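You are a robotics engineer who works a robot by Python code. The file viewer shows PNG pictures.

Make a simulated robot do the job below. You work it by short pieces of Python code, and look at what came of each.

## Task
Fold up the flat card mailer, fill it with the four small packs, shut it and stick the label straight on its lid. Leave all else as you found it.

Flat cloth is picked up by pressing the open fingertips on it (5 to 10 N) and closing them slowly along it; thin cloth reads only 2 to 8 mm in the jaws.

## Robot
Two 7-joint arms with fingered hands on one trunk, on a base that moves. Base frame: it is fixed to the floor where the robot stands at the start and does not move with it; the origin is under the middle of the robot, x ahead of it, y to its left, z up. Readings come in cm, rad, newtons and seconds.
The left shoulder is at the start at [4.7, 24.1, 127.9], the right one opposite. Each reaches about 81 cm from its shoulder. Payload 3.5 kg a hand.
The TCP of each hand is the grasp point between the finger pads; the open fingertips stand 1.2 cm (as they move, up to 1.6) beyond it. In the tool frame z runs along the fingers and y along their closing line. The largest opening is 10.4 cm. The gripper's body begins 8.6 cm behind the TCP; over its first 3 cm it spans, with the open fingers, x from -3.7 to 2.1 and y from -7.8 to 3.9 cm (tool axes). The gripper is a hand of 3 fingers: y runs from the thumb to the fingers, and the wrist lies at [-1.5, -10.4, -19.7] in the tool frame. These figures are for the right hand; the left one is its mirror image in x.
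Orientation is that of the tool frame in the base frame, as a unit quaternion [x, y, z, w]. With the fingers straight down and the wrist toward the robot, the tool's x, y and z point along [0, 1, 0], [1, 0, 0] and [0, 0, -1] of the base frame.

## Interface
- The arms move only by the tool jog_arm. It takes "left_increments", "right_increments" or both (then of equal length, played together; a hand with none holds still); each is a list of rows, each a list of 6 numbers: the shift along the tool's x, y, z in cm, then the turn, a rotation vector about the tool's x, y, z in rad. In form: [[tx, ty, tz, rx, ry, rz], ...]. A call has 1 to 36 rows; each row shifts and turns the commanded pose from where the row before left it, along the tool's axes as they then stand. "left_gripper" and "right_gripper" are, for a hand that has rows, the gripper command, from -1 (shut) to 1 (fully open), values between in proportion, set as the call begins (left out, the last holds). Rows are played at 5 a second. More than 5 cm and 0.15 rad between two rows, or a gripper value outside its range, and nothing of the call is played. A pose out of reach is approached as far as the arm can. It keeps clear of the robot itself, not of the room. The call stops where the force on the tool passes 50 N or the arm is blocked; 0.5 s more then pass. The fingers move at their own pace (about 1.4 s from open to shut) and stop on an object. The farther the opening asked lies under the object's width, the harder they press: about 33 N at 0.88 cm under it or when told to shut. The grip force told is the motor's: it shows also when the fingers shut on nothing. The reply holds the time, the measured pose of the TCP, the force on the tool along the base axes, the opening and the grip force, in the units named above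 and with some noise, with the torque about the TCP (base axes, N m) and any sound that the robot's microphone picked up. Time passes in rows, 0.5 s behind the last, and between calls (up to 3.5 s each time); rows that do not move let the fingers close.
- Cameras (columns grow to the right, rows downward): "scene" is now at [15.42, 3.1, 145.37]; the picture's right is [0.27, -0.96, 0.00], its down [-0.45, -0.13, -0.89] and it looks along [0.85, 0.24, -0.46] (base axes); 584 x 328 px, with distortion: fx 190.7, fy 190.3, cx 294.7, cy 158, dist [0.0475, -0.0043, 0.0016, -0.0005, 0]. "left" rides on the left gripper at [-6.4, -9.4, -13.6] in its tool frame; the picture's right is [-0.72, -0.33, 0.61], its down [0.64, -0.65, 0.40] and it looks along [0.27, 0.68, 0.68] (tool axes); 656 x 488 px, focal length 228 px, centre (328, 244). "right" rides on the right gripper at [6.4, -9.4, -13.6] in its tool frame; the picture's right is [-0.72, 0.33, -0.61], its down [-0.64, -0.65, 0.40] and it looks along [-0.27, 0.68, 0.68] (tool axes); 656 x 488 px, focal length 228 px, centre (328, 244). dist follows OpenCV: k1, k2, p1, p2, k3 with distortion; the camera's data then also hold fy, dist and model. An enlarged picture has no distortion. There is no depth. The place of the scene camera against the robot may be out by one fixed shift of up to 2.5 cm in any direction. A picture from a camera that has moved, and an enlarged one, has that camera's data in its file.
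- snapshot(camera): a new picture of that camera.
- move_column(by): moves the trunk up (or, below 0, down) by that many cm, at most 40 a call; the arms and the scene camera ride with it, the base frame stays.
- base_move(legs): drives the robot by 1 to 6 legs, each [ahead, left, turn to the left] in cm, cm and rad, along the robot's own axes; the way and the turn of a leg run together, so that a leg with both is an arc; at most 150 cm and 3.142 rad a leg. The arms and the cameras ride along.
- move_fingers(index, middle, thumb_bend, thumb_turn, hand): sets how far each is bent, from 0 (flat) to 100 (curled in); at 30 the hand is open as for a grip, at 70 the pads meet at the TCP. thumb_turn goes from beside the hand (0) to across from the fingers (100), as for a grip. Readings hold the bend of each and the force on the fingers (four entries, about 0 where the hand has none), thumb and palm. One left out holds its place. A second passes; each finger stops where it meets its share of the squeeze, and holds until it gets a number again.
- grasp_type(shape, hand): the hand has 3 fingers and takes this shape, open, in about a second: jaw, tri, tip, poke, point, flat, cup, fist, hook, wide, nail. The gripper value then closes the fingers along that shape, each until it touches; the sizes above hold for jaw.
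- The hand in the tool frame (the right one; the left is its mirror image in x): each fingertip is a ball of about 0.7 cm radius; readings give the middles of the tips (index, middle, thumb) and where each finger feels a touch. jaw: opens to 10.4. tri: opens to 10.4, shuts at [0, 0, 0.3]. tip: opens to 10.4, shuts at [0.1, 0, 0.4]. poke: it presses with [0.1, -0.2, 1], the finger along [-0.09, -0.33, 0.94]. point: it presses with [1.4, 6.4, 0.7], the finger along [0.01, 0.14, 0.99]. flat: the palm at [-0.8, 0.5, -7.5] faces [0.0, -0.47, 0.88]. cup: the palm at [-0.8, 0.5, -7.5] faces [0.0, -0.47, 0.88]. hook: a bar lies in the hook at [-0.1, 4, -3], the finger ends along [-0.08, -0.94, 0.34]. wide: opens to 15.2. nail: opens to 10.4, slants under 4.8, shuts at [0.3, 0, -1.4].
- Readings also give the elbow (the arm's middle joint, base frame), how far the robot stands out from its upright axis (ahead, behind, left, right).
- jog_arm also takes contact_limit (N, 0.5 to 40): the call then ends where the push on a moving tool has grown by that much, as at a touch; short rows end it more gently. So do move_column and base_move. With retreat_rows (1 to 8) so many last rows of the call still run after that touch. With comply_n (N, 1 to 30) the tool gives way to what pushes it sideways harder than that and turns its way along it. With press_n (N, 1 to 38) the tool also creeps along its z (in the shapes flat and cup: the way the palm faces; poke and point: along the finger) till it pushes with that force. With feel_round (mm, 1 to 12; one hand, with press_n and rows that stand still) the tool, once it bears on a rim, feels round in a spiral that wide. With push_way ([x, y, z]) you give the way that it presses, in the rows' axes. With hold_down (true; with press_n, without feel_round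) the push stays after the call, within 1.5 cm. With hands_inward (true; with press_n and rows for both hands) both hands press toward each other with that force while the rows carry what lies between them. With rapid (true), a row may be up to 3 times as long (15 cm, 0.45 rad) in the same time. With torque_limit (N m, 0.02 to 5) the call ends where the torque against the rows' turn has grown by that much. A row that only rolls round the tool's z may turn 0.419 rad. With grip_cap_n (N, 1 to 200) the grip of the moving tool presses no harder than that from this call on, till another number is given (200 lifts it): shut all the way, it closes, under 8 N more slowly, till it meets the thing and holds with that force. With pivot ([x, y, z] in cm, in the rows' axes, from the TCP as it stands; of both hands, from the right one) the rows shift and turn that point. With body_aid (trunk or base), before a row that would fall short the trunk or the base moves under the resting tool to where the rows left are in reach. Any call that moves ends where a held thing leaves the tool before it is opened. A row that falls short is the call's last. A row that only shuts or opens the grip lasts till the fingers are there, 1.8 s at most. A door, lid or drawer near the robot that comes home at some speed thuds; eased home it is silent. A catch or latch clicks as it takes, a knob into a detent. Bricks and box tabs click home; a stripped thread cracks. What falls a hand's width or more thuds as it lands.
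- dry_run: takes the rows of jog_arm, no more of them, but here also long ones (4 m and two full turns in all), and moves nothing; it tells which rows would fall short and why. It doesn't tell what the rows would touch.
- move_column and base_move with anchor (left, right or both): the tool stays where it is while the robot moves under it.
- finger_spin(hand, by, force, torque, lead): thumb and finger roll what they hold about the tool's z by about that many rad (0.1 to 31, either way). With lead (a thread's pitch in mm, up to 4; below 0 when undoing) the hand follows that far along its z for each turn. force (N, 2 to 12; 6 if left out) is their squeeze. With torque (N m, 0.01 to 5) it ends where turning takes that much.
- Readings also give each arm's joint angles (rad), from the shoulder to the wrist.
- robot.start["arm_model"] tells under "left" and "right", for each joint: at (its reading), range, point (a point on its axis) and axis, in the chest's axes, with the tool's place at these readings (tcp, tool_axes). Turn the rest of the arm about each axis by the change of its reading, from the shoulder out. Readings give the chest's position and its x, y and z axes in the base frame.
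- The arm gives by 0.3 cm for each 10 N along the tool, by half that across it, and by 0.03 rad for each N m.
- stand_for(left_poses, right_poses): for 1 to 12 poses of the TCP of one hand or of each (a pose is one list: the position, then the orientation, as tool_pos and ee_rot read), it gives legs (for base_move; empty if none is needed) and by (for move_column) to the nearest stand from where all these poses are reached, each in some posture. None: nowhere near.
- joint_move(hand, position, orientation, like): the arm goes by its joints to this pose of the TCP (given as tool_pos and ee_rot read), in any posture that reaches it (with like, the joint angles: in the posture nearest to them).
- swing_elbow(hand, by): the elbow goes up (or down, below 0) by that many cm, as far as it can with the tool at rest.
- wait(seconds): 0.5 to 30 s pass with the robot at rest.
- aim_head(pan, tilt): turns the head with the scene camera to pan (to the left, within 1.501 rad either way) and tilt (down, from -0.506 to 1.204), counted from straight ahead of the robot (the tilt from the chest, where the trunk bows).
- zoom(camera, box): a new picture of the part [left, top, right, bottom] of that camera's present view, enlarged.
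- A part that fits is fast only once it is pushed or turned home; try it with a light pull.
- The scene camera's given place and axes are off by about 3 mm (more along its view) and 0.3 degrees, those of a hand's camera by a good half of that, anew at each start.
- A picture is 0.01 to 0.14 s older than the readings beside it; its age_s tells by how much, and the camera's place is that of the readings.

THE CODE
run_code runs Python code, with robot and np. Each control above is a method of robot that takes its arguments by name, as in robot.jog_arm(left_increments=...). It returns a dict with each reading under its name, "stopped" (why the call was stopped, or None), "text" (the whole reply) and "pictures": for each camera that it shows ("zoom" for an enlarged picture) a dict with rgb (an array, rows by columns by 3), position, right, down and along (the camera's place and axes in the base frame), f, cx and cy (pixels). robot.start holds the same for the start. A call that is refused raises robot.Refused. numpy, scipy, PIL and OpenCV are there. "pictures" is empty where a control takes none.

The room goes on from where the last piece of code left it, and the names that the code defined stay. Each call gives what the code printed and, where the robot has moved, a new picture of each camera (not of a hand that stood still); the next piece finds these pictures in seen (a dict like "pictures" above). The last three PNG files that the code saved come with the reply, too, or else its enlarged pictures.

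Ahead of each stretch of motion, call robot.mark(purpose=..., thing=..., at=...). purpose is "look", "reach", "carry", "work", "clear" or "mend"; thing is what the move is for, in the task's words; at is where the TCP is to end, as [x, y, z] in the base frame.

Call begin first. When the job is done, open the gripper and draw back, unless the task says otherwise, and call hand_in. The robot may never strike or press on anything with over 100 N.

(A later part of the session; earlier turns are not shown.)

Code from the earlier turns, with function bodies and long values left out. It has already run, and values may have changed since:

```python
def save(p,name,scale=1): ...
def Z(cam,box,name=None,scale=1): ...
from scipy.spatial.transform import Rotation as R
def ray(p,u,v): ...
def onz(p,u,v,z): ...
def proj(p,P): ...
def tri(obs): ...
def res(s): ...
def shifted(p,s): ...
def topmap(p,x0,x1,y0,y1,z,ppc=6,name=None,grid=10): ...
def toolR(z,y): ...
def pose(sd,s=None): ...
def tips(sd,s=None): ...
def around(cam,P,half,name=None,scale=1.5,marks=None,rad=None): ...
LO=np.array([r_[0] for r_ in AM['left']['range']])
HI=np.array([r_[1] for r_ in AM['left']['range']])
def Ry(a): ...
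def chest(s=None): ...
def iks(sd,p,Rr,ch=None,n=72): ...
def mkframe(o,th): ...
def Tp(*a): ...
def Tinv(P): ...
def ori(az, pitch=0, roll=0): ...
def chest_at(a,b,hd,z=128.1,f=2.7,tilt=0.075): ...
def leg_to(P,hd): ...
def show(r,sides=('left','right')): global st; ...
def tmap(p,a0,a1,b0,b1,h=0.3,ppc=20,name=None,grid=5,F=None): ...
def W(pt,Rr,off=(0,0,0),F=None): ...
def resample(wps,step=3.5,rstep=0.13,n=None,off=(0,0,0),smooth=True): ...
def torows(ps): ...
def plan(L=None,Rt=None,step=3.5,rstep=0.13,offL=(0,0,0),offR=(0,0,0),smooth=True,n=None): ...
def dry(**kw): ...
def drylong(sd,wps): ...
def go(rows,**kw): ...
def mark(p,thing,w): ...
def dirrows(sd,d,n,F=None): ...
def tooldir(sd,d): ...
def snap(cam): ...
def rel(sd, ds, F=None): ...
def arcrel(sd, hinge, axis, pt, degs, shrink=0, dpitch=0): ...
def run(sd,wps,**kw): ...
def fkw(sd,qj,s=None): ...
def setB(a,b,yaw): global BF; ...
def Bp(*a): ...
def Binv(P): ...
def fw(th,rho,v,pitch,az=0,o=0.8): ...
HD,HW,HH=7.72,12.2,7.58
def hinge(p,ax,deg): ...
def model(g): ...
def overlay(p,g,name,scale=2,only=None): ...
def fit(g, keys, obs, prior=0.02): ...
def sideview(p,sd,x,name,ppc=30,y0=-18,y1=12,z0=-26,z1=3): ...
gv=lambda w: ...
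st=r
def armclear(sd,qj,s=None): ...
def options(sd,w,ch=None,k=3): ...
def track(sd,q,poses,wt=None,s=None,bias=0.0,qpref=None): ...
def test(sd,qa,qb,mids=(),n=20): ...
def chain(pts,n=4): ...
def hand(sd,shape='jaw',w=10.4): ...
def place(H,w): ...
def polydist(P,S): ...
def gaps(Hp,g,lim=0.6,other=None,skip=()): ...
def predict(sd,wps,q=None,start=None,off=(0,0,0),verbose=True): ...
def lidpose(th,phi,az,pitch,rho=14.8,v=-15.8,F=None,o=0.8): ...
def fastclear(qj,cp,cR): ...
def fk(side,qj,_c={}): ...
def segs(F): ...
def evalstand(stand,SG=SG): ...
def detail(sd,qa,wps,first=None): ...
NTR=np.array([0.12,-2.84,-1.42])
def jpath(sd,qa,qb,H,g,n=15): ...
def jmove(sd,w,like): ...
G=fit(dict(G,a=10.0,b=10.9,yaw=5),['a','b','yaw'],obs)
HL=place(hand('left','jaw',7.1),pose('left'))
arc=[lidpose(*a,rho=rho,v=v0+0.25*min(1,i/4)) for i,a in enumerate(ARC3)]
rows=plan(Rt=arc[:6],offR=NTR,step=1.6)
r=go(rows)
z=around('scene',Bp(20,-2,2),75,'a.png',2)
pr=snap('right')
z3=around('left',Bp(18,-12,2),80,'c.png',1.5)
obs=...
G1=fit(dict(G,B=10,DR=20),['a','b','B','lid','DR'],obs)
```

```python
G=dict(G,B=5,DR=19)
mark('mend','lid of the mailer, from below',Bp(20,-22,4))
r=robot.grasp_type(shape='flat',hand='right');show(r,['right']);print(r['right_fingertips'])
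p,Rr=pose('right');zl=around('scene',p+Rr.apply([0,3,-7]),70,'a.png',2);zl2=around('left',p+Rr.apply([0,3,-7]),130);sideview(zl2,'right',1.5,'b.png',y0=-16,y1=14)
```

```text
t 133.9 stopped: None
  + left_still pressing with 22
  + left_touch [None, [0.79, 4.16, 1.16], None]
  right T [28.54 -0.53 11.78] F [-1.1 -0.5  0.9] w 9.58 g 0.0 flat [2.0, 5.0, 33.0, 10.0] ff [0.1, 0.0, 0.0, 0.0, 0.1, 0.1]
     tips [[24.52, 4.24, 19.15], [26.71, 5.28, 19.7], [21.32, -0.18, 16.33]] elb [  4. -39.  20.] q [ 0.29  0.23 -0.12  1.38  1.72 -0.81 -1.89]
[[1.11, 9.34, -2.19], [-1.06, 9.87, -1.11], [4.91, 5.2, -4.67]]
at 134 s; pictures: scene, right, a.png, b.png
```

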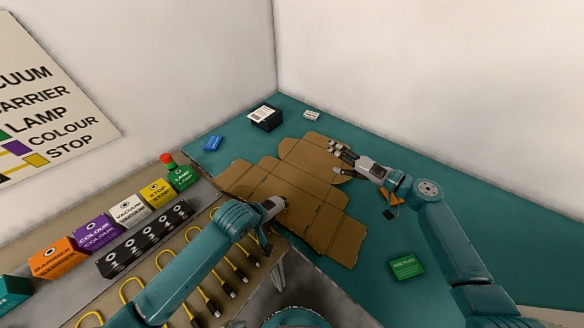

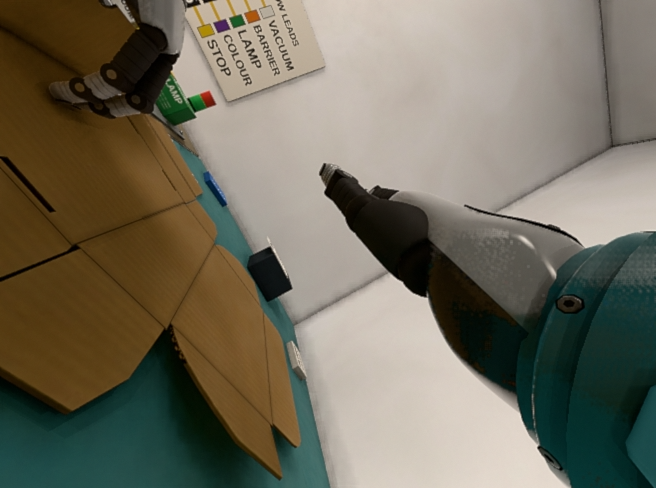

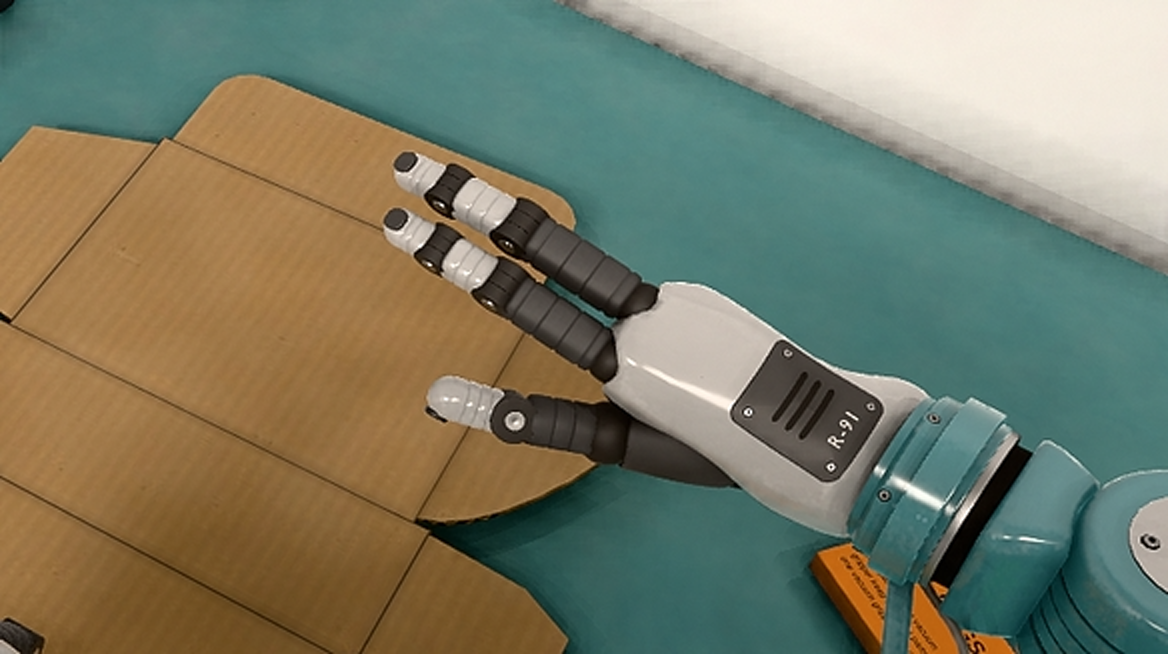

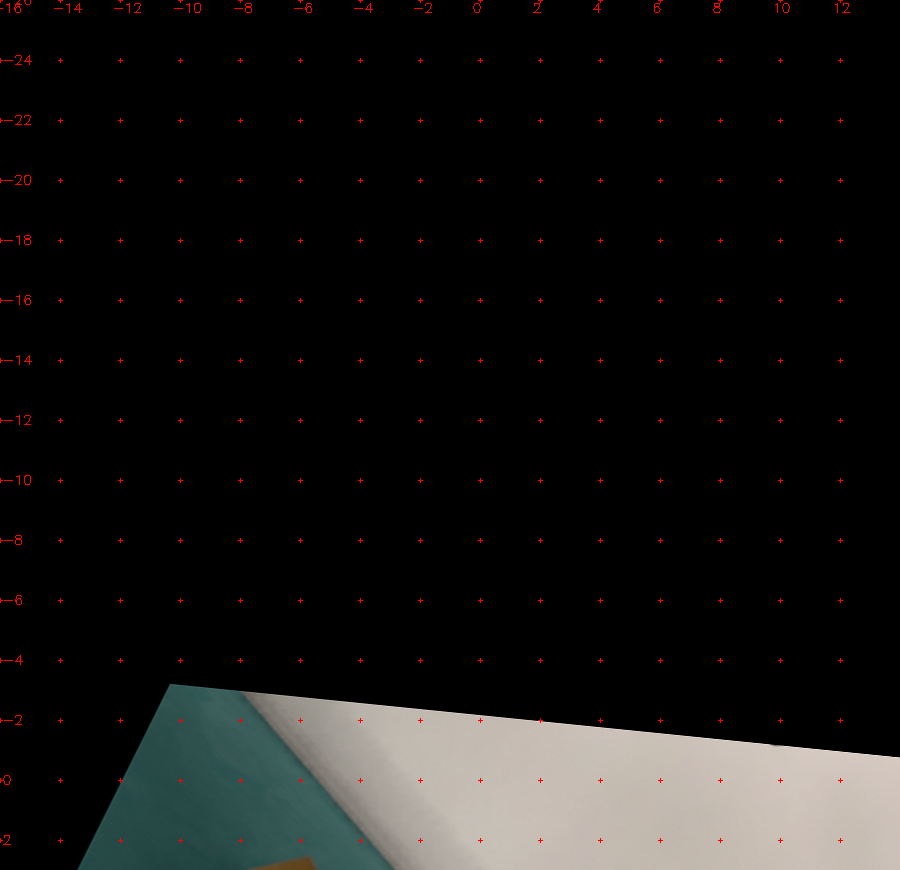

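```python
r=robot.move_fingers(index=0,middle=0,thumb_bend=90,thumb_turn=15,hand='right');show(r,['right']);print(r['right_fingertips'])
p,Rr=pose('right');zl=around('scene',p+Rr.apply([0,3,-7]),70,'a.png',2);save(snap('right'),'b.png',1.5)
```

```text
t 135.2 stopped: None
  + left_mean force [-9.03, 2.29, 22.53]
  + left_still pressing with 22
  + left_touch [None, [0.77, 4.19, 1.19], None]
  + right_mean force [0.0, -0.02, 0.18]
  right T [28.54 -0.53 11.78] F [-0.8 -0.3  0.2] w 5.95 g 0.0 fingers [0.0, 0.0, 93.0, 22.0] ff [0.0, 0.0, 0.0, 0.1, 0.0, 0.0]
     tips [[24.34, 4.28, 19.54], [26.25, 5.11, 20.73], [21.22, -0.81, 14.9]] elb [  4. -39.  20.] q [ 0.29  0.23 -0.12  1.38  1.72 -0.81 -1.89]
[[1.13, 9.68, -2.46], [-1.05, 10.59, -2.0], [5.52, 3.8, -4.29]]
at 135 s; pictures: scene, right, a.png, b.png
```

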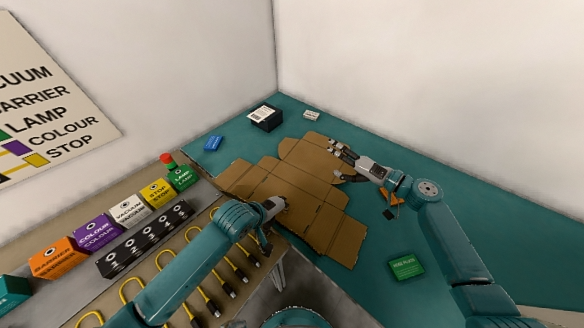

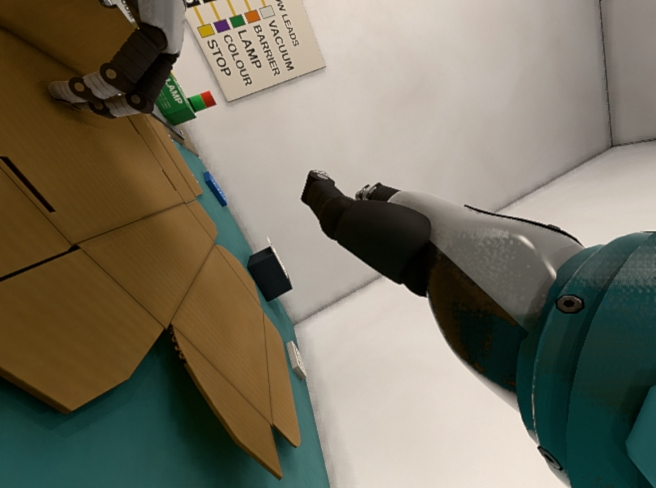

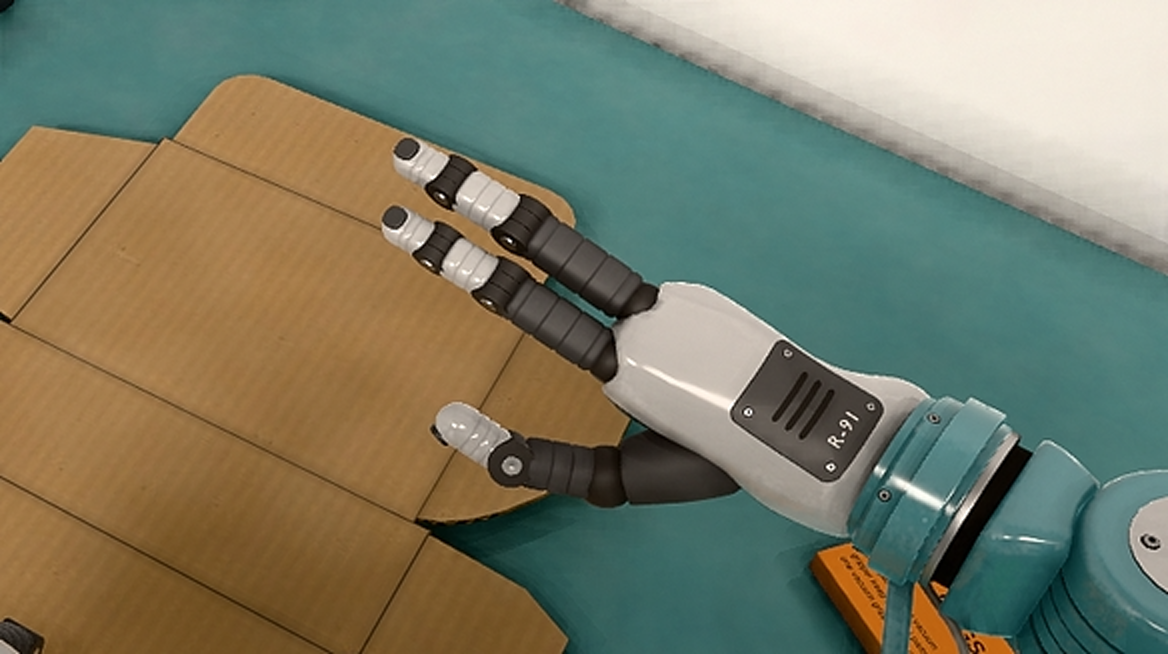

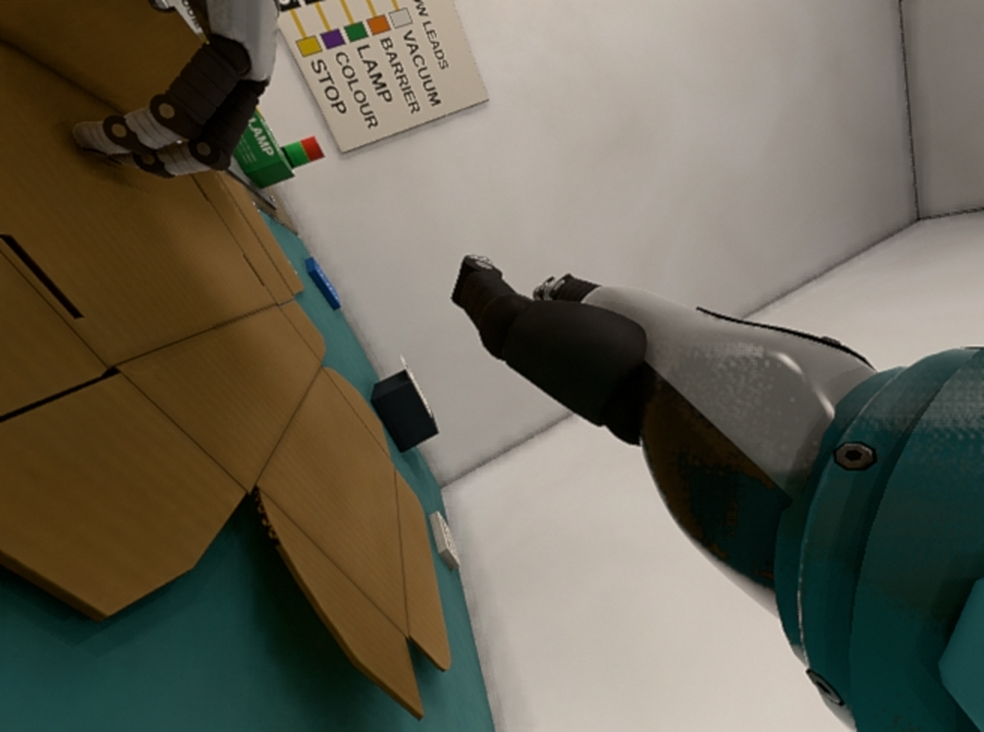

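```python
_hand=hand
def hand(sd,shape='jaw',w=10.4):
    if shape!='flat':
        H=_hand(sd,shape,w)
        if shape=='nail': H['thumb'][12,3]=1.15
        return H
    H=_hand('right','jaw',10.4)
    H['thumb']=chain([[1.2,-3.2,-9.3,1.5],[3.2,-2.2,-8.4,1.6],[5.6,-1.0,-7.2,1.15],[6.4,1.8,-5.5,1.05],[5.5,3.8,-4.3,.7]])
    H['index']=chain([[.9,2.8,-7.3,1],[1,6.5,-4.8,.85],[1.1,8.4,-3.4,.75],[1.13,9.68,-2.46,.7]])
    H['middle']=chain([[-1.3,3.3,-8,1],[-1.15,7.1,-4.9,.85],[-1.1,9.2,-3.15,.75],[-1.05,10.59,-2,.7]])
    if sd=='left': H={k:v*[-1,1,1,1] for k,v in H.items()}
    return H
IT=np.array([1.13,9.68,-2.46])
def lp2(th,phi,az,pitch,v,rho=15.0,o=0.85):
    t=np.radians(th)
    return W([HD+rho*np.cos(t)+o*np.sin(t),v,0.12+rho*np.sin(t)-o*np.cos(t)],R.from_euler('y',-phi,degrees=True)*ori(az,pitch),IT,BF)
ent=[W([20,-19,12],ori(84,24,8),IT,BF),W([22.6,-21.5,5.5],ori(85,15),IT,BF),W([22.7,-19,1.6],ori(85,14),IT,BF),W([22.7,-16,1.15],ori(85,14),IT,BF),W([22.7,-13.7,1.15],ori(85,14),IT,BF)]
A4=[(11,0,85,15,-13.2),(16,1,85,16,-12.4),(23,3,86,18,-11.8),(32,5,87,20,-11.5),(42,8,88,22,-11.4),(54,12,89,24,-11.4),(67,17,90,25,-11.4),(80,22,91,26,-11.4),(93,27,92,27,-11.4),(106,32,93,28,-11.4),(118,37,94,29,-11.4),(130,42,95,30,-11.4)]
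arc=[lp2(*a) for a in A4]
for w in resample([pose('right')]+ent,2,0.1,off=IT)[::2]: print(Binv(w[0]+w[1].apply(IT)).round(1),gaps(place(hand('right','flat'),w),G,0.8,HL))
for a,w in zip(A4,arc): print(a,gaps(place(hand('right','flat'),w),{**G,'B':a[0]},0.6,HL))
qb=predict('right',ent,off=IT);qc=detail('right',qb,arc)
```

```text
[13.5 -8.2 19.5] []
[ 15.3 -11.7  18.3] []
[ 17.  -14.7  16.4] []
[ 18.6 -17.2  14.2] []
[ 20.1 -19.1  11.8] []
[ 21.6 -20.9   8.6] []
[ 22.7 -21.4   5.1] []
[ 22.7 -19.3   1.7] [('middle', 'table', 0.8)]
[ 22.7 -15.6   1.2] [('index', 'table', 0.5), ('index', 'DR', 0.5), ('middle', 'table', 0.2), ('middle', 'DR', 0.4)]
(11, 0, 85, 15, -13.2) [('index', 'DR', 0.2), ('middle', 'DR', 0.2)]
(16, 1, 85, 16, -12.4) [('index', 'lid', 0.5), ('index', 'DR', 0.0), ('middle', 'DR', 0.0)]
(23, 3, 86, 18, -11.8) [('index', 'lid', 0.1), ('index', 'DR', 0.1), ('middle', 'DR', 0.3)]
(32, 5, 87, 20, -11.5) [('thumb', 'DR', 0.6), ('index', 'lid', 0.1), ('index', 'DR', 0.1)]
(42, 8, 88, 22, -11.4) [('thumb', 'DR', 0.3), ('index', 'lid', 0.1), ('index', 'DR', 0.1)]
(54, 12, 89, 24, -11.4) [('thumb', 'DR', 0.2), ('index', 'lid', 0.1), ('index', 'DR', 0.1)]
(67, 17, 90, 25, -11.4) [('thumb', 'DR', 0.1), ('index', 'lid', 0.1), ('index', 'DR', 0.1)]
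(80, 22, 91, 26, -11.4) [('thumb', 'DR', 0.0), ('index', 'lid', 0.2), ('index', 'DR', 0.2)]
(93, 27, 92, 27, -11.4) [('thumb', 'DR', -0.0), ('index', 'lid', 0.2), ('index', 'DR', 0.2)]
(106, 32, 93, 28, -11.4) [('thumb', 'DR', -0.0), ('index', 'lid', 0.2), ('index', 'DR', 0.2)]
(118, 37, 94, 29, -11.4) [('thumb', 'DR', -0.0), ('index', 'lid', 0.2), ('index', 'DR', 0.2)]
(130, 42, 95, 30, -11.4) [('thumb', 'DR', -0.0), ('index', 'lid', 0.2), ('index', 'DR', 0.2)]
right n 14 card (0.8, array([ 14., -44.,  24.])) @ 6 margin 0.38 j 4 @ 13 maxstep 0.16 elbow zmin 20 end [ 0.79  0.29 -0.33  0.41  1.52 -0.95 -1.7 ] [ 15. -33.  28.]
   [ 0.75  0.3  -0.33  0.51  1.51 -0.95 -1.63] m 0.48 card 9.2 elb [ 14. -34.  27.]
   [ 0.7   0.32 -0.34  0.65  1.49 -0.94 -1.56] m 0.61 card 8.2 elb [ 14. -35.  26.]
   [ 0.66  0.34 -0.34  0.76  1.5  -0.93 -1.53] m 0.73 card 7.3 elb [ 13. -36.  25.]
   [ 0.6   0.37 -0.33  0.92  1.49 -0.93 -1.48] m 0.77 card 6.1 elb [ 13. -38.  25.]
   [ 0.53  0.41 -0.33  1.09  1.48 -0.91 -1.44] m 0.81 card 4.8 elb [ 12. -40.  24.]
   [ 0.44  0.44 -0.32  1.28  1.46 -0.87 -1.4 ] m 0.83 card 3.6 elb [ 10. -42.  23.]
   [ 0.35  0.48 -0.32  1.48  1.39 -0.81 -1.34] m 0.87 card 3.1 elb [  9. -44.  23.]
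   [ 0.26  0.51 -0.33  1.65  1.32 -0.76 -1.31] m 0.86 card 3.0 elb [  7. -46.  22.]
   [ 0.17  0.52 -0.33  1.79  1.23 -0.7  -1.3 ] m 0.73 card 3.4 elb [  6. -48.  22.]
   [ 0.08  0.52 -0.35  1.88  1.15 -0.64 -1.33] m 0.63 card 4.4 elb [  4. -49.  21.]
   [ 0.    0.51 -0.37  1.94  1.09 -0.57 -1.4 ] m 0.58 card 6.4 elb [  2. -50.  21.]
   [-0.06  0.51 -0.42  1.95  1.06 -0.48 -1.5 ] m 0.56 card 7.5 elb [  0. -51.  21.]
at 135 s; pictures: none, as the robot has not moved
```

```python
def variant(az0,az1,roll,pit1):
    ent=[W([22.7,-21.0,6.5],ori(az0,15),IT,BF),W([22.7,-19,1.6],ori(az0,14),IT,BF),W([22.7,-16,1.15],ori(az0,14),IT,BF),W([22.7,-13.7,1.15],ori(az0,14),IT,BF)]
    arc=[lp2(a[0],roll*(a[0]-11)/119,az0+(az1-az0)*(a[0]-11)/119,15+(pit1-15)*min(1,(a[0]-11)/70),a[4]) for a in A4]
    return ent,arc
qa=np.array(st['right_joint angles']);cp,cR=chest()
for az0,az1,roll,pit1 in [(85,95,42,30),(76,85,42,30),(76,85,65,25),(68,80,60,25),(76,90,70,15)]:
    ent,arc=variant(az0,az1,roll,pit1);o,d=iks('right',*ent[0]);d2=iks('right',*ent[-1])[1]
    th=min([c for a,w in zip(A4,arc) for k,n,c in gaps(place(hand('right','flat'),w),{**G,'B':a[0]},3) if k=='thumb' and n=='DR'])
    print((az0,az1,roll,pit1),round(d,1),round(d2,1),'thumb/flap',th)
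    for q3 in (0.3,0.55,0.8):
        qb=min([x for x in o if abs(x[0][4])<2],key=lambda x:abs(x[0][2]-q3))[0]
        Q=track('right',qb,resample(ent+arc,3,0.15,off=IT)[1:])
        print('   ',qb,'jm',jpath('right',qa,qb,hand('right','flat'),G),'card',round(min(fastclear(x,cp,cR) for x in Q),1),'marg',np.minimum(Q-LO,HI-Q).min(0),Tinv(fkw('right',Q[-1])[2][3]).round(0))
```

```text
(85, 95, 42, 30) 54.1 58.0 thumb/flap 0.0
    [ 0.54  0.25  0.3   0.96  0.99 -1.35 -1.52] jm (7.5, {}) card 8.0 marg [0.99 0.28 2.27 0.45 1.82 0.75 1.01] [-12. -39.  18.]
    [ 0.59  0.15  0.53  0.96  0.77 -1.45 -1.6 ] jm (9.2, {}) card 9.9 marg [1.05 0.04 2.04 0.45 1.97 0.59 0.84] [-14. -32.  19.]
    [ 0.69  0.03  0.83  0.96  0.48 -1.55 -1.73] jm (9.3, {}) card 12.1 marg [1.06 0.   1.73 0.45 1.99 0.41 0.81] [-15. -31.  20.]
(76, 85, 42, 30) 51.1 55.1 thumb/flap 0.0
    [ 0.38  0.23  0.28  1.21  0.99 -1.24 -1.31] jm (7.4, {}) card 8.3 marg [0.88 0.3  2.3  0.59 1.7  0.84 0.91] [-15. -41.  19.]
    [ 0.46  0.06  0.56  1.21  0.74 -1.4  -1.44] jm (9.3, {}) card 11.6 marg [0.94 0.   2.01 0.59 1.81 0.71 0.73] [-17. -33.  20.]
    [ 0.55 -0.06  0.78  1.21  0.55 -1.49 -1.57] jm (9.3, {}) card 13.9 marg [0.94 0.   1.78 0.59 1.81 0.6  0.73] [-17. -33.  20.]
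(76, 85, 65, 25) 51.1 55.1 thumb/flap 0.0
    [ 0.38  0.23  0.28  1.21  0.99 -1.24 -1.31] jm (7.4, {}) card 8.3 marg [0.8  0.37 2.3  0.53 1.54 0.84 0.47] [-15. -45.  19.]
    [ 0.46  0.06  0.56  1.21  0.74 -1.4  -1.44] jm (9.3, {}) card 11.6 marg [0.82 0.02 2.01 0.53 1.64 0.71 0.27] [-20. -35.  21.]
    [ 0.55 -0.06  0.78  1.21  0.55 -1.49 -1.57] jm (9.3, {}) card 13.9 marg [0.83 0.   1.78 0.53 1.65 0.63 0.26] [-20. -35.  21.]
(68, 80, 60, 25) 48.5 52.9 thumb/flap -0.0
    [ 0.28  0.17  0.29  1.37  0.91 -1.16 -1.15] jm (8.5, {}) card 9.2 marg [0.8  0.38 2.28 0.57 1.37 0.93 0.43] [-14. -46.  19.]
    [ 0.36 -0.02  0.57  1.37  0.7  -1.32 -1.32] jm (9.3, {}) card 12.9 marg [0.8  0.04 2.   0.57 1.55 0.78 0.3 ] [-20. -36.  21.]
    [ 0.46 -0.15  0.78  1.37  0.53 -1.42 -1.46] jm (9.3, {}) card 15.1 marg [0.81 0.   1.78 0.57 1.56 0.69 0.28] [-20. -35.  21.]
(76, 90, 70, 15) 51.1 55.1 thumb/flap 0.0
    [ 0.38  0.23  0.28  1.21  0.99 -1.24 -1.31] jm (7.4, {}) card 8.3 marg [0.75 0.4  2.3  0.38 1.87 0.84 1.11] [-16. -46.  20.]
    [ 0.46  0.06  0.56  1.21  0.74 -1.4  -1.44] jm (9.3, {}) card 11.6 marg [0.7  0.08 2.01 0.38 1.98 0.71 0.55] [-21. -41.  21.]
    [ 0.55 -0.06  0.78  1.21  0.55 -1.49 -1.57] jm (9.3, {}) card 13.9 marg [0.69 0.   1.78 0.38 1.93 0.63 0.43] [-22. -38.  22.]
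at 135 s; pictures: none, as the robot has not moved
```

```python
ent,arc=variant(76,85,55,25)
mark('mend','lid of the mailer, from below',ent[-1])
r=jmove('right',ent[0],[0.42,0.12,0.45,1.21,0.84,-1.34,-1.39]);print(armclear('right',r['right_joint angles']))
predict('right',ent[1:]+arc,off=IT)
rows=plan(Rt=ent[1:]+arc[:3],offR=IT,step=1.5);dry(**rows);rows['right_increments']+=[[0]*6]*2
r=go(rows);print(r['right_fingertips'],Binv(tips('right')))
z=around('scene',Bp(18,-6,4),75);overlay(z,dict(G,B=23),'a.png')
```

```text
t 136.9 stopped: None
  + left_still pressing with 22
  + left_touch [None, [0.87, 4.44, 1.2], None]
  right T [ 34.65 -16.35   1.71] F [ 0.1  0.7 -0.1] w 6.39 g 0.0 fingers [0.0, 0.0, 94.0, 21.0] ff [0.0, 0.1, 0.0, 0.0, 0.1, 0.1]
     tips [[34.81, -7.59, 6.65], [37.11, -6.92, 6.44], [29.42, -13.49, 6.9]] elb [  7. -37.  21.] q [ 0.41  0.15  0.4   1.2   0.89 -1.32 -1.37]
(9.0, array([ 11., -36.,  20.]))
right n 18 card (9.6, array([ 12., -35.,  20.])) @ 0 margin 0.21 j 2 @ 16 maxstep 0.17 elbow zmin 18 end [-0.34 -0.18  0.05  1.99  1.12 -0.74 -2.34] [-18. -40.  20.]
DRY: every row is in reach
right fingertips at the last pose, as now bent (base frame): [[98.7, 28.7, 85.0], [101.3, 28.7, 85.0], [91.8, 25.0, 84.5]]
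t 140.0 stopped: None
  + left_mean force [-3.9, 1.26, 20.77]
  + left_still pressing with 22
  + left_touch [None, [0.83, 4.23, 1.24], None]
  + right_mean force [-0.16, -2.18, -1.14]
  + right_touch [[1.48, 9.09, -4.36], None, None]
  + right joints allow a turn about the tool's z of [0.698, -0.873]
  right T [33.54 -7.23 -0.24] F [ 0.7 -1.7 -1.2] w 6.33 g 1.2 fingers [0.0, 0.0, 94.0, 21.0] ff [2.2, 0.0, 0.0, 0.0, 0.0, 0.0]
     tips [[32.89, 1.48, 5.21], [35.47, 2.21, 4.83], [27.88, -4.5, 4.46]] elb [  7. -36.  21.] q [ 0.44  0.18  0.01  1.1   1.04 -0.94 -1.31]
[[1.33, 9.83, -2.77], [-1.08, 10.67, -1.86], [5.52, 3.41, -4.41]] [[ 21.76 -11.81   5.21]
 [ 24.4  -11.33   4.83]
 [ 16.19 -17.28   4.46]]
at 140 s; pictures: scene, right, a.png
```

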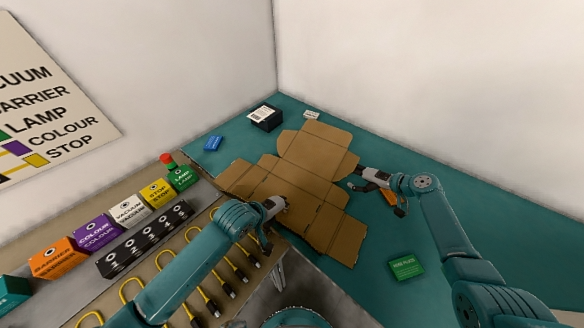

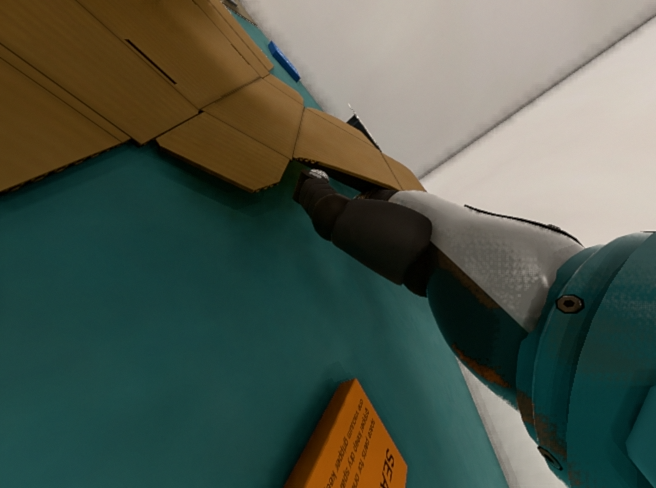

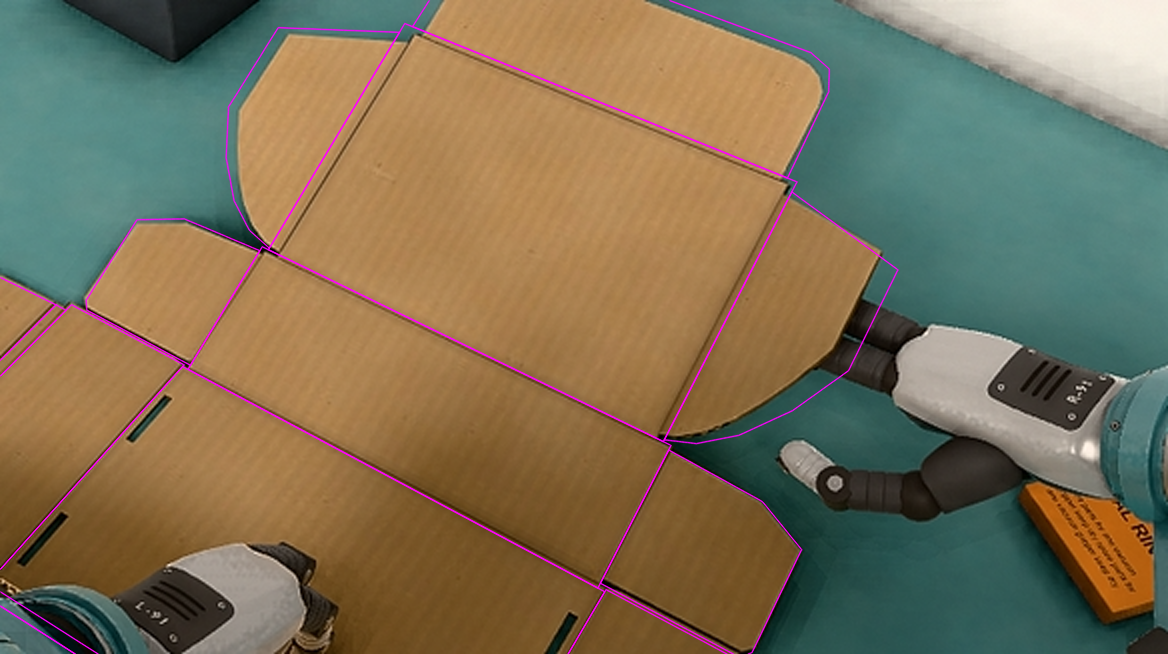

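```python
qa=np.array([0.41,0.15,0.4,1.2,0.89,-1.32,-1.37]);ps=resample(ent+arc[:3],n=len(rows['right_increments'])-2,off=IT)[1:];print(len(ps))
for kw in (dict(),dict(bias=0.03),dict(bias=0.06),dict(bias=0.1)): print(track('right',qa,ps,**kw)[-1],kw)
print(st['right_joint angles'])
q0=np.array(st['right_joint angles'])
for az1,roll,pit1 in [(85,55,25),(76,55,25),(70,55,25),(76,70,20),(65,60,20)]:
    e_,a_=variant(76,az1,roll,pit1);ps=resample([pose('right')]+a_[3:],2.5,0.12,off=IT)[1:]
    for b in (0,0.05):
        Q=track('right',q0,ps,bias=b);print((az1,roll,pit1),b,np.array([fastclear(x,cp,cR) for x in Q]).round(1),np.minimum(Q-LO,HI-Q).min().round(2))
```

```text
11
[ 0.47  0.01  0.32  1.1   0.82 -1.1  -1.46] {}
[ 0.45  0.09  0.18  1.1   0.92 -1.03 -1.39] {'bias': 0.03}
[ 0.44  0.15  0.08  1.1   1.   -0.97 -1.35] {'bias': 0.06}
[ 0.44  0.2  -0.02  1.1   1.07 -0.92 -1.31] {'bias': 0.1}
[0.436, 0.183, 0.014, 1.098, 1.037, -0.937, -1.314]
(85, 55, 25) 0 [10.2 10.2 10.1 10.3 10.6 10.9 11.4 12.3 13.1 14.  14.7 15.1] 0.51
(85, 55, 25) 0.05 [ 9.9  9.6  9.1  8.6  8.3  8.2  8.2  8.5  9.3 10.  10.8 11.7] 0.51
(76, 55, 25) 0 [10.4 10.6 10.6 11.1 11.5 12.  12.8 13.5 14.4 14.9 14.5 10. ] 0.52
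(76, 55, 25) 0.05 [10.1  9.9  9.5  9.3  9.2  9.1  9.3 10.  10.8 11.5 12.3 13.1] 0.56
(70, 55, 25) 0 [10.5 10.8 11.1 11.7 12.1 12.8 13.5 14.3 14.9 14.5 11.3 10.7] 0.5
(70, 55, 25) 0.05 [10.3 10.1  9.8  9.8  9.9  9.8 10.2 11.  11.8 12.6 13.4 14.2] 0.58
(76, 70, 20) 0 [10.4 10.6 10.8 11.3 11.9 12.5 13.3 14.1 14.6 14.8 14.4 14.1] 0.53
(76, 70, 20) 0.05 [10.1  9.9  9.5  9.3  9.5  9.6 10.2 11.3 12.5 13.7 14.9 16. ] 0.54
(65, 60, 20) 0 [10.6 10.9 11.5 12.3 13.1 14.2 15.1 16.  16.6 16.6 16.4 16.2] 0.47
(65, 60, 20) 0.05 [10.3 10.2 10.1 10.3 10.7 11.4 12.4 13.8 15.1 16.4 17.7 18.8] 0.54
at 140 s; pictures: none, as the robot has not moved
```

```python
e_,arc=variant(76,74,58,24)
mark('work','fold up the back wall',arc[-1])
rows=plan(Rt=arc[3:10],offR=IT,step=2.2);dry(**rows);rows['right_increments']+=[[0]*6]*2
r=go(rows);print(r['right_fingertips'],Binv(tips('right')),armclear('right',r['right_joint angles']))
z=around('scene',Bp(4,-2,12),110);overlay(z,dict(G,B=106),'a.png')
```

```text
DRY: every row is in reach
right fingertips at the last pose, as now bent (base frame): [[82.2, 33.2, 94.5], [83.6, 33.5, 96.5], [77.1, 29.4, 89.9]]
t 143.5 stopped: None
  + left_mean force [-2.62, 0.88, 21.64]
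  + left_still pressing with 22
  + left_touch [None, [0.8, 4.28, 1.3], None]
  + right_mean force [0.54, -1.0, 0.38]
  + right_touch [[1.67, 6.87, -5.84], None, None]
  + right joints allow a turn about the tool's z of [1.396, -4.014]
  right T [19.93 -7.15  9.83] F [ 0.4 -0.1  0.4] w 6.96 g 0.1 fingers [0.0, 0.0, 95.0, 21.0] ff [0.8, 0.1, 0.0, 0.1, 0.1, 0.0]
     tips [[14.86, 0.24, 15.98], [17.13, 0.91, 16.43], [12.43, -5.13, 9.94]] elb [ -7. -48.  19.] q [-0.21  0.26 -0.26  1.94  0.93 -0.26 -1.56]
[[0.74, 10.27, -3.48], [-1.0, 10.58, -1.84], [5.5, 3.36, -4.34]] [[  3.69 -11.3   15.98]
 [  6.02 -10.85  16.43]
 [  0.76 -16.41   9.94]] (13.0, array([ -1., -40.,  18.]))
at 145 s; pictures: scene, right, a.png
```

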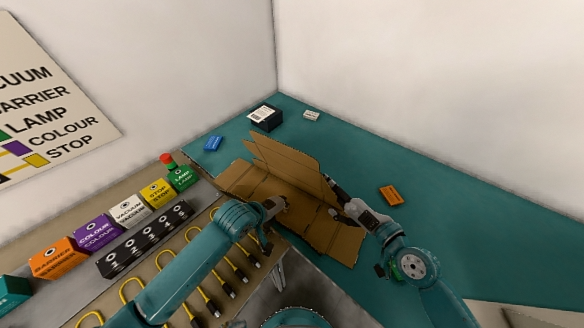

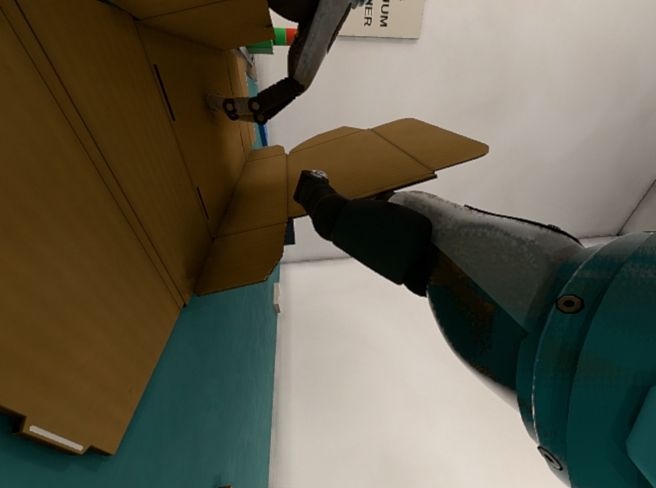

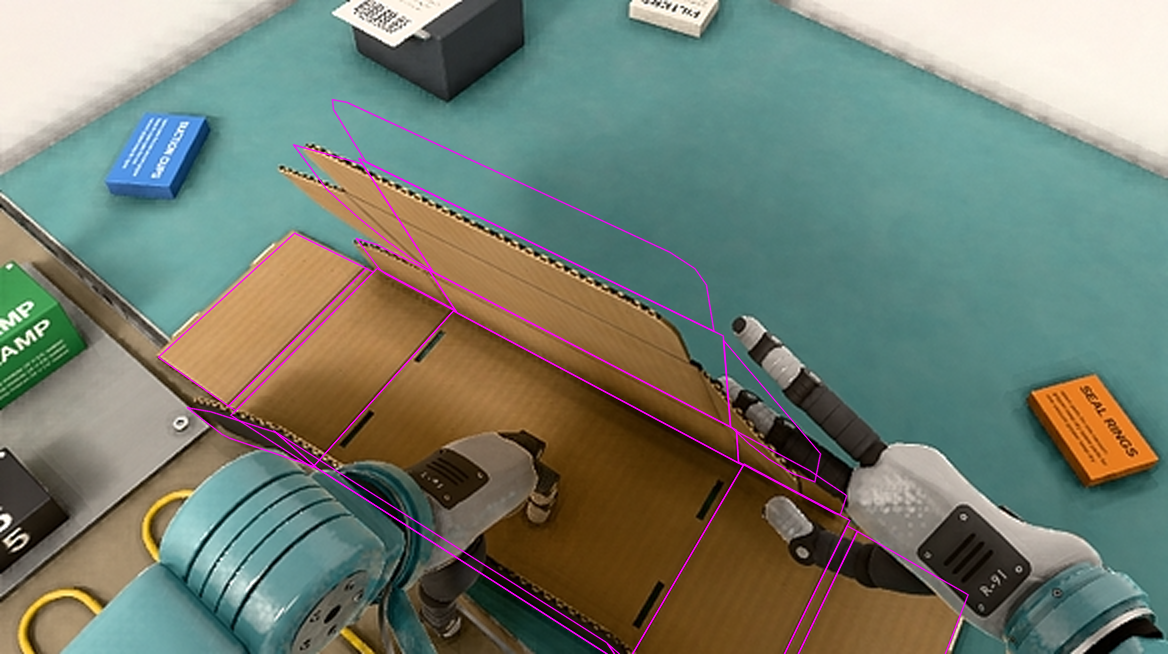

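```python
pr=snap('right');zr=Z('right',[180,90,520,330],'a.png',2)
zs=around('scene',Bp(2,2,15),70,'b.png',2)
```

```text
at 145 s; pictures: a.png, b.png
```

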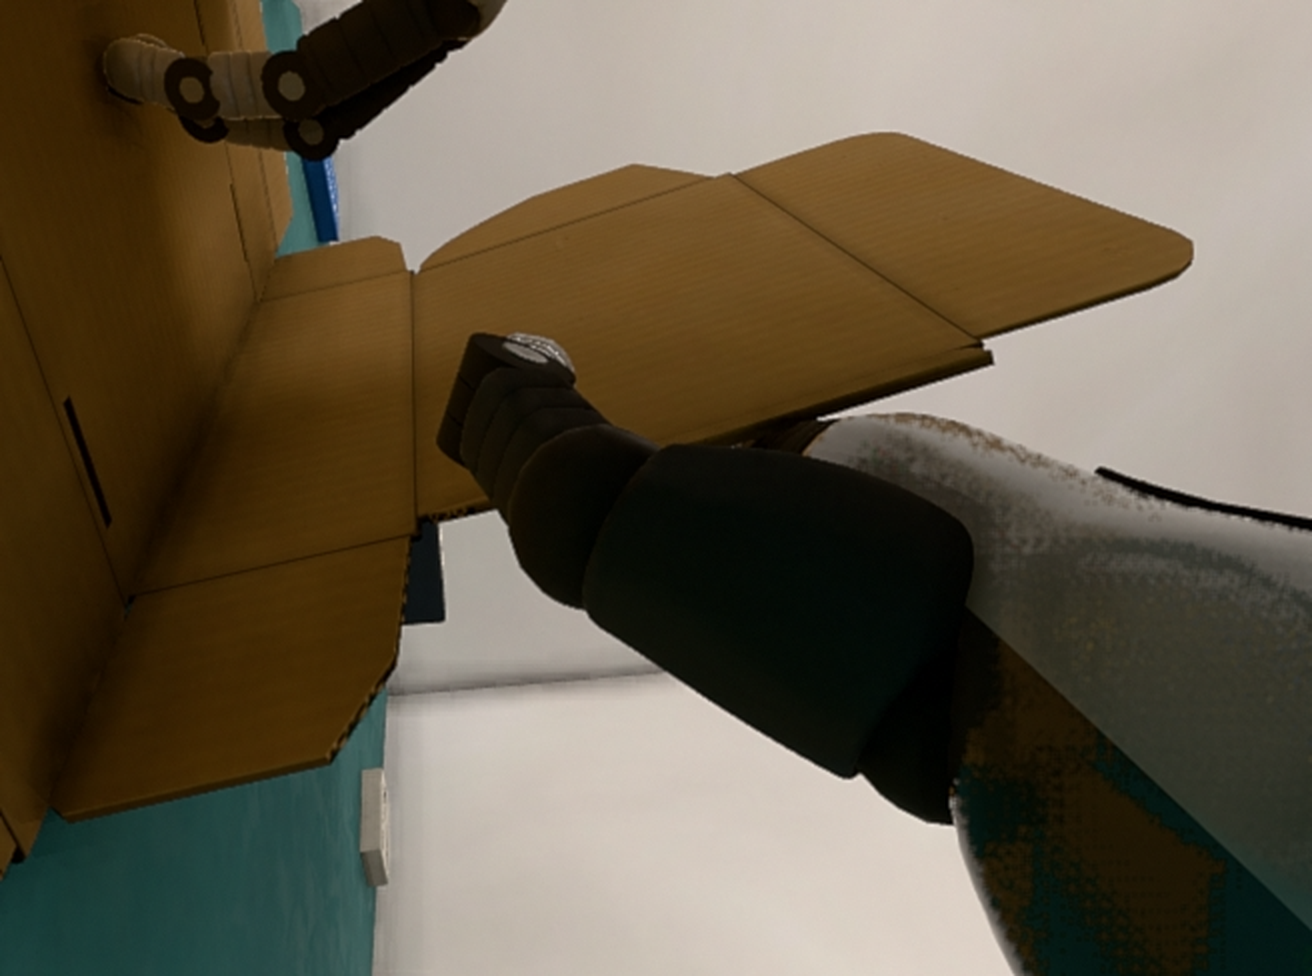

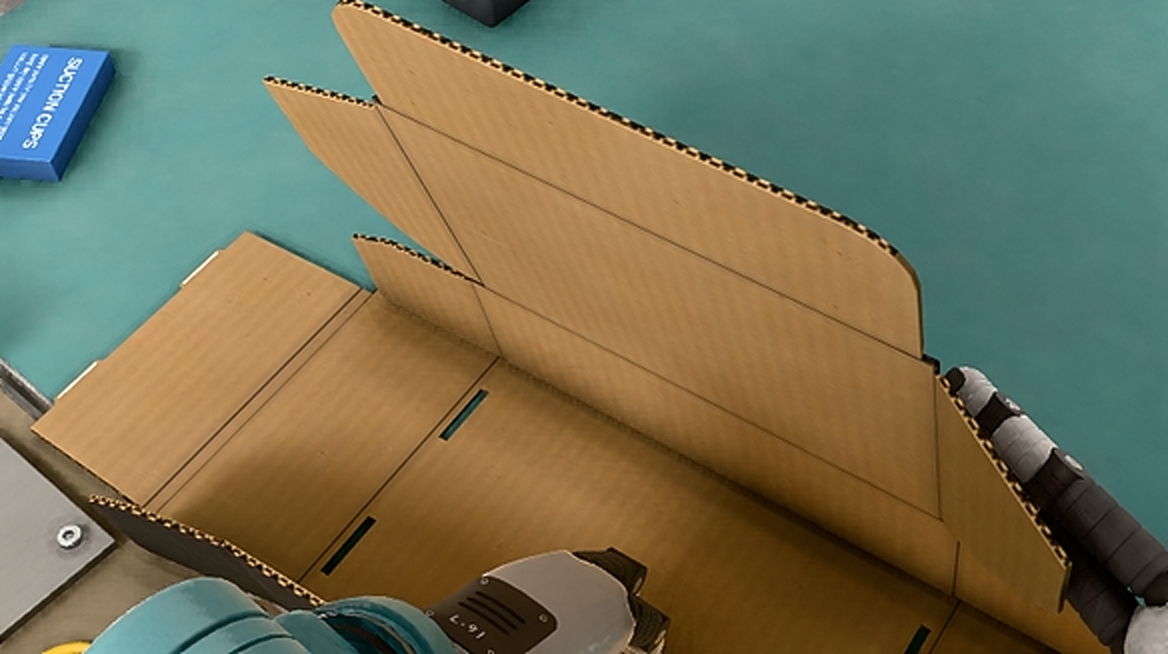

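```python
obs=[(zs,2,'lid',2,375,100),(zs,2,'lid',1,937,365),(zs,2,'lid',3,483,286),(zs,2,'lid',0,941,520),(zs,2,'DL',5,264,78),(zs,2,'DR',5,1068,563),(zs,2,'IL',2,246,231),(zs,2,'IL',1,31,429),(zs,2,'base',2,500,358),
(zr,2,'lid',2,731,174),(zr,2,'lid',1,983,345),(zr,2,'lid',3,414,273),(zr,2,'B',1,416,535),(zr,2,'DL',5,635,164),(zr,2,'B',0,131,598),(zr,2,'DR',5,992,355),(zr,2,'BR',3,330,763)]
G1=fit(dict(G,B=106,DR=25),['a','b','yaw','B','lid','DR','DL','BR'],obs);overlay(zs,G1,'a.png');overlay(zr,G1,'b.png')
HL=place(hand('left','jaw',7.1),pose('left'))
for b in (120,125,130): print(b,gaps(HL,{**G1,'B':b},2.5,skip=('base','F')))
```

```text
{'a': 9.95, 'b': 11.14, 'yaw': 5.55, 'B': 100.57, 'lid': 4.55, 'DR': 26.79, 'DL': 1.22, 'BR': -0.26} err [0.44 0.19 0.39 0.24 0.29 0.36 0.14 0.06 0.13 0.4  0.29 0.19 0.03 0.46 0.38 0.23 0.02]
120 [('thumb', 'table', 0.3), ('index', 'table', 0.4), ('middle', 'table', 0.3)]
125 [('thumb', 'table', 0.3), ('index', 'table', 0.4), ('middle', 'table', 0.3)]
130 [('palm', 'lid', 1.3), ('palm', 'tuck', 2.3), ('wrist', 'tuck', 0.8), ('thumb', 'table', 0.3), ('index', 'table', 0.4), ('index', 'lid', 2.1), ('middle', 'table', 0.3), ('middle', 'lid', 1.2)]
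at 145 s; pictures: a.png, b.png
```

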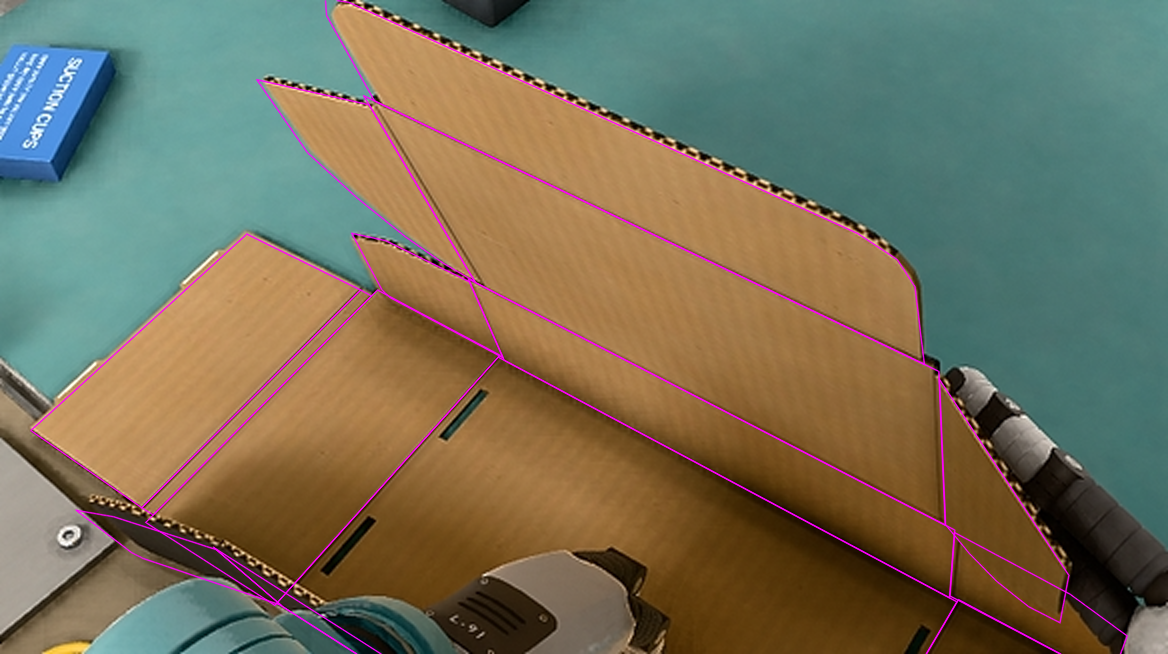

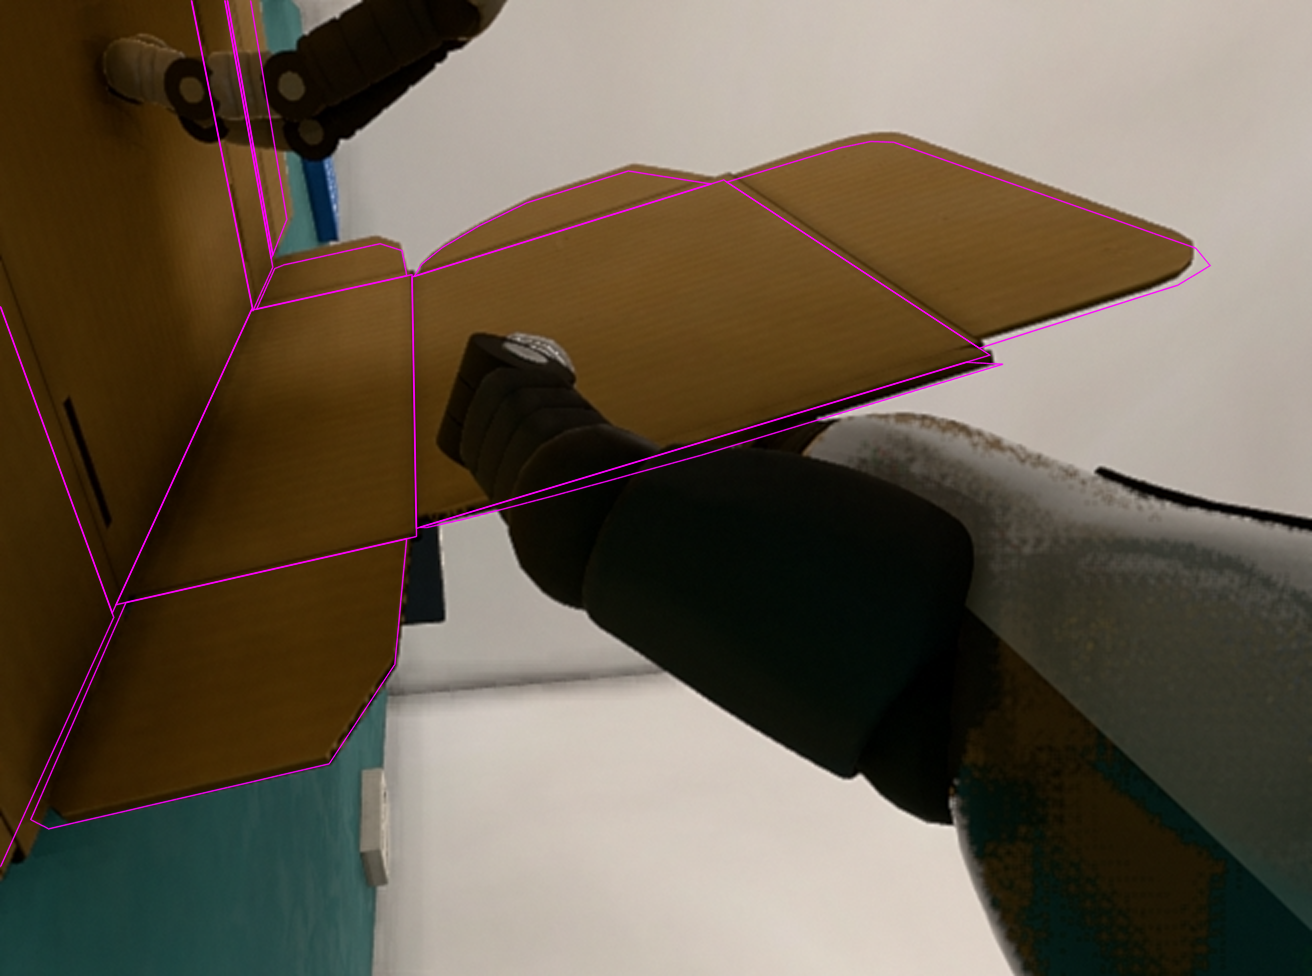

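```python
def lp3(th): return lp2(th,58*(th-11)/119,74,15+9*min(1,(th-11)/70),-11.4)
wps=[lp3(t) for t in (115,124,133)]
print(gaps(place(hand('right','flat'),wps[-1]),{**G1,'B':128},1.2,HL))
mark('work','over-fold the back wall',wps[-1])
r=run('right',wps+wps[-1:]*2);print(r['right_fingertips'])
z=around('scene',Bp(0,-2,12),110);overlay(z,dict(G1,B=128),'a.png');overlay(snap('right'),dict(G1,B=128),'b.png',1.5)
```

```text
[('cam', 'table', 0.7), ('index', 'lid', -0.5), ('index', 'DR', -0.5)]
t 146.4 stopped: None
  + left_mean force [-2.38, 0.32, 21.83]
  + left_still pressing with 22
  + left_touch [None, [0.78, 4.22, 1.17], None]
  + right_mean force [0.22, -0.55, 0.85]
  + right_touch [[1.66, 9.49, -2.4], None, None]
  + right joints allow a turn about the tool's z of [1.745, -3.491]
  right T [14.97 -7.77  7.51] F [ 0.7 -1.3  1. ] w 6.26 g 0.4 fingers [1.0, 0.0, 95.0, 21.0] ff [1.5, 0.0, 0.0, 0.1, 0.1, 0.1]
     tips [[9.74, -0.54, 11.38], [10.78, 0.17, 13.49], [7.56, -5.61, 6.06]] elb [ -6. -51.  20.] q [-0.24  0.41 -0.56  1.84  0.87  0.23 -1.66]
[[1.12, 9.4, -2.23], [-1.0, 10.58, -1.84], [5.5, 3.49, -4.39]]
at 147 s; pictures: scene, right, a.png, b.png
```

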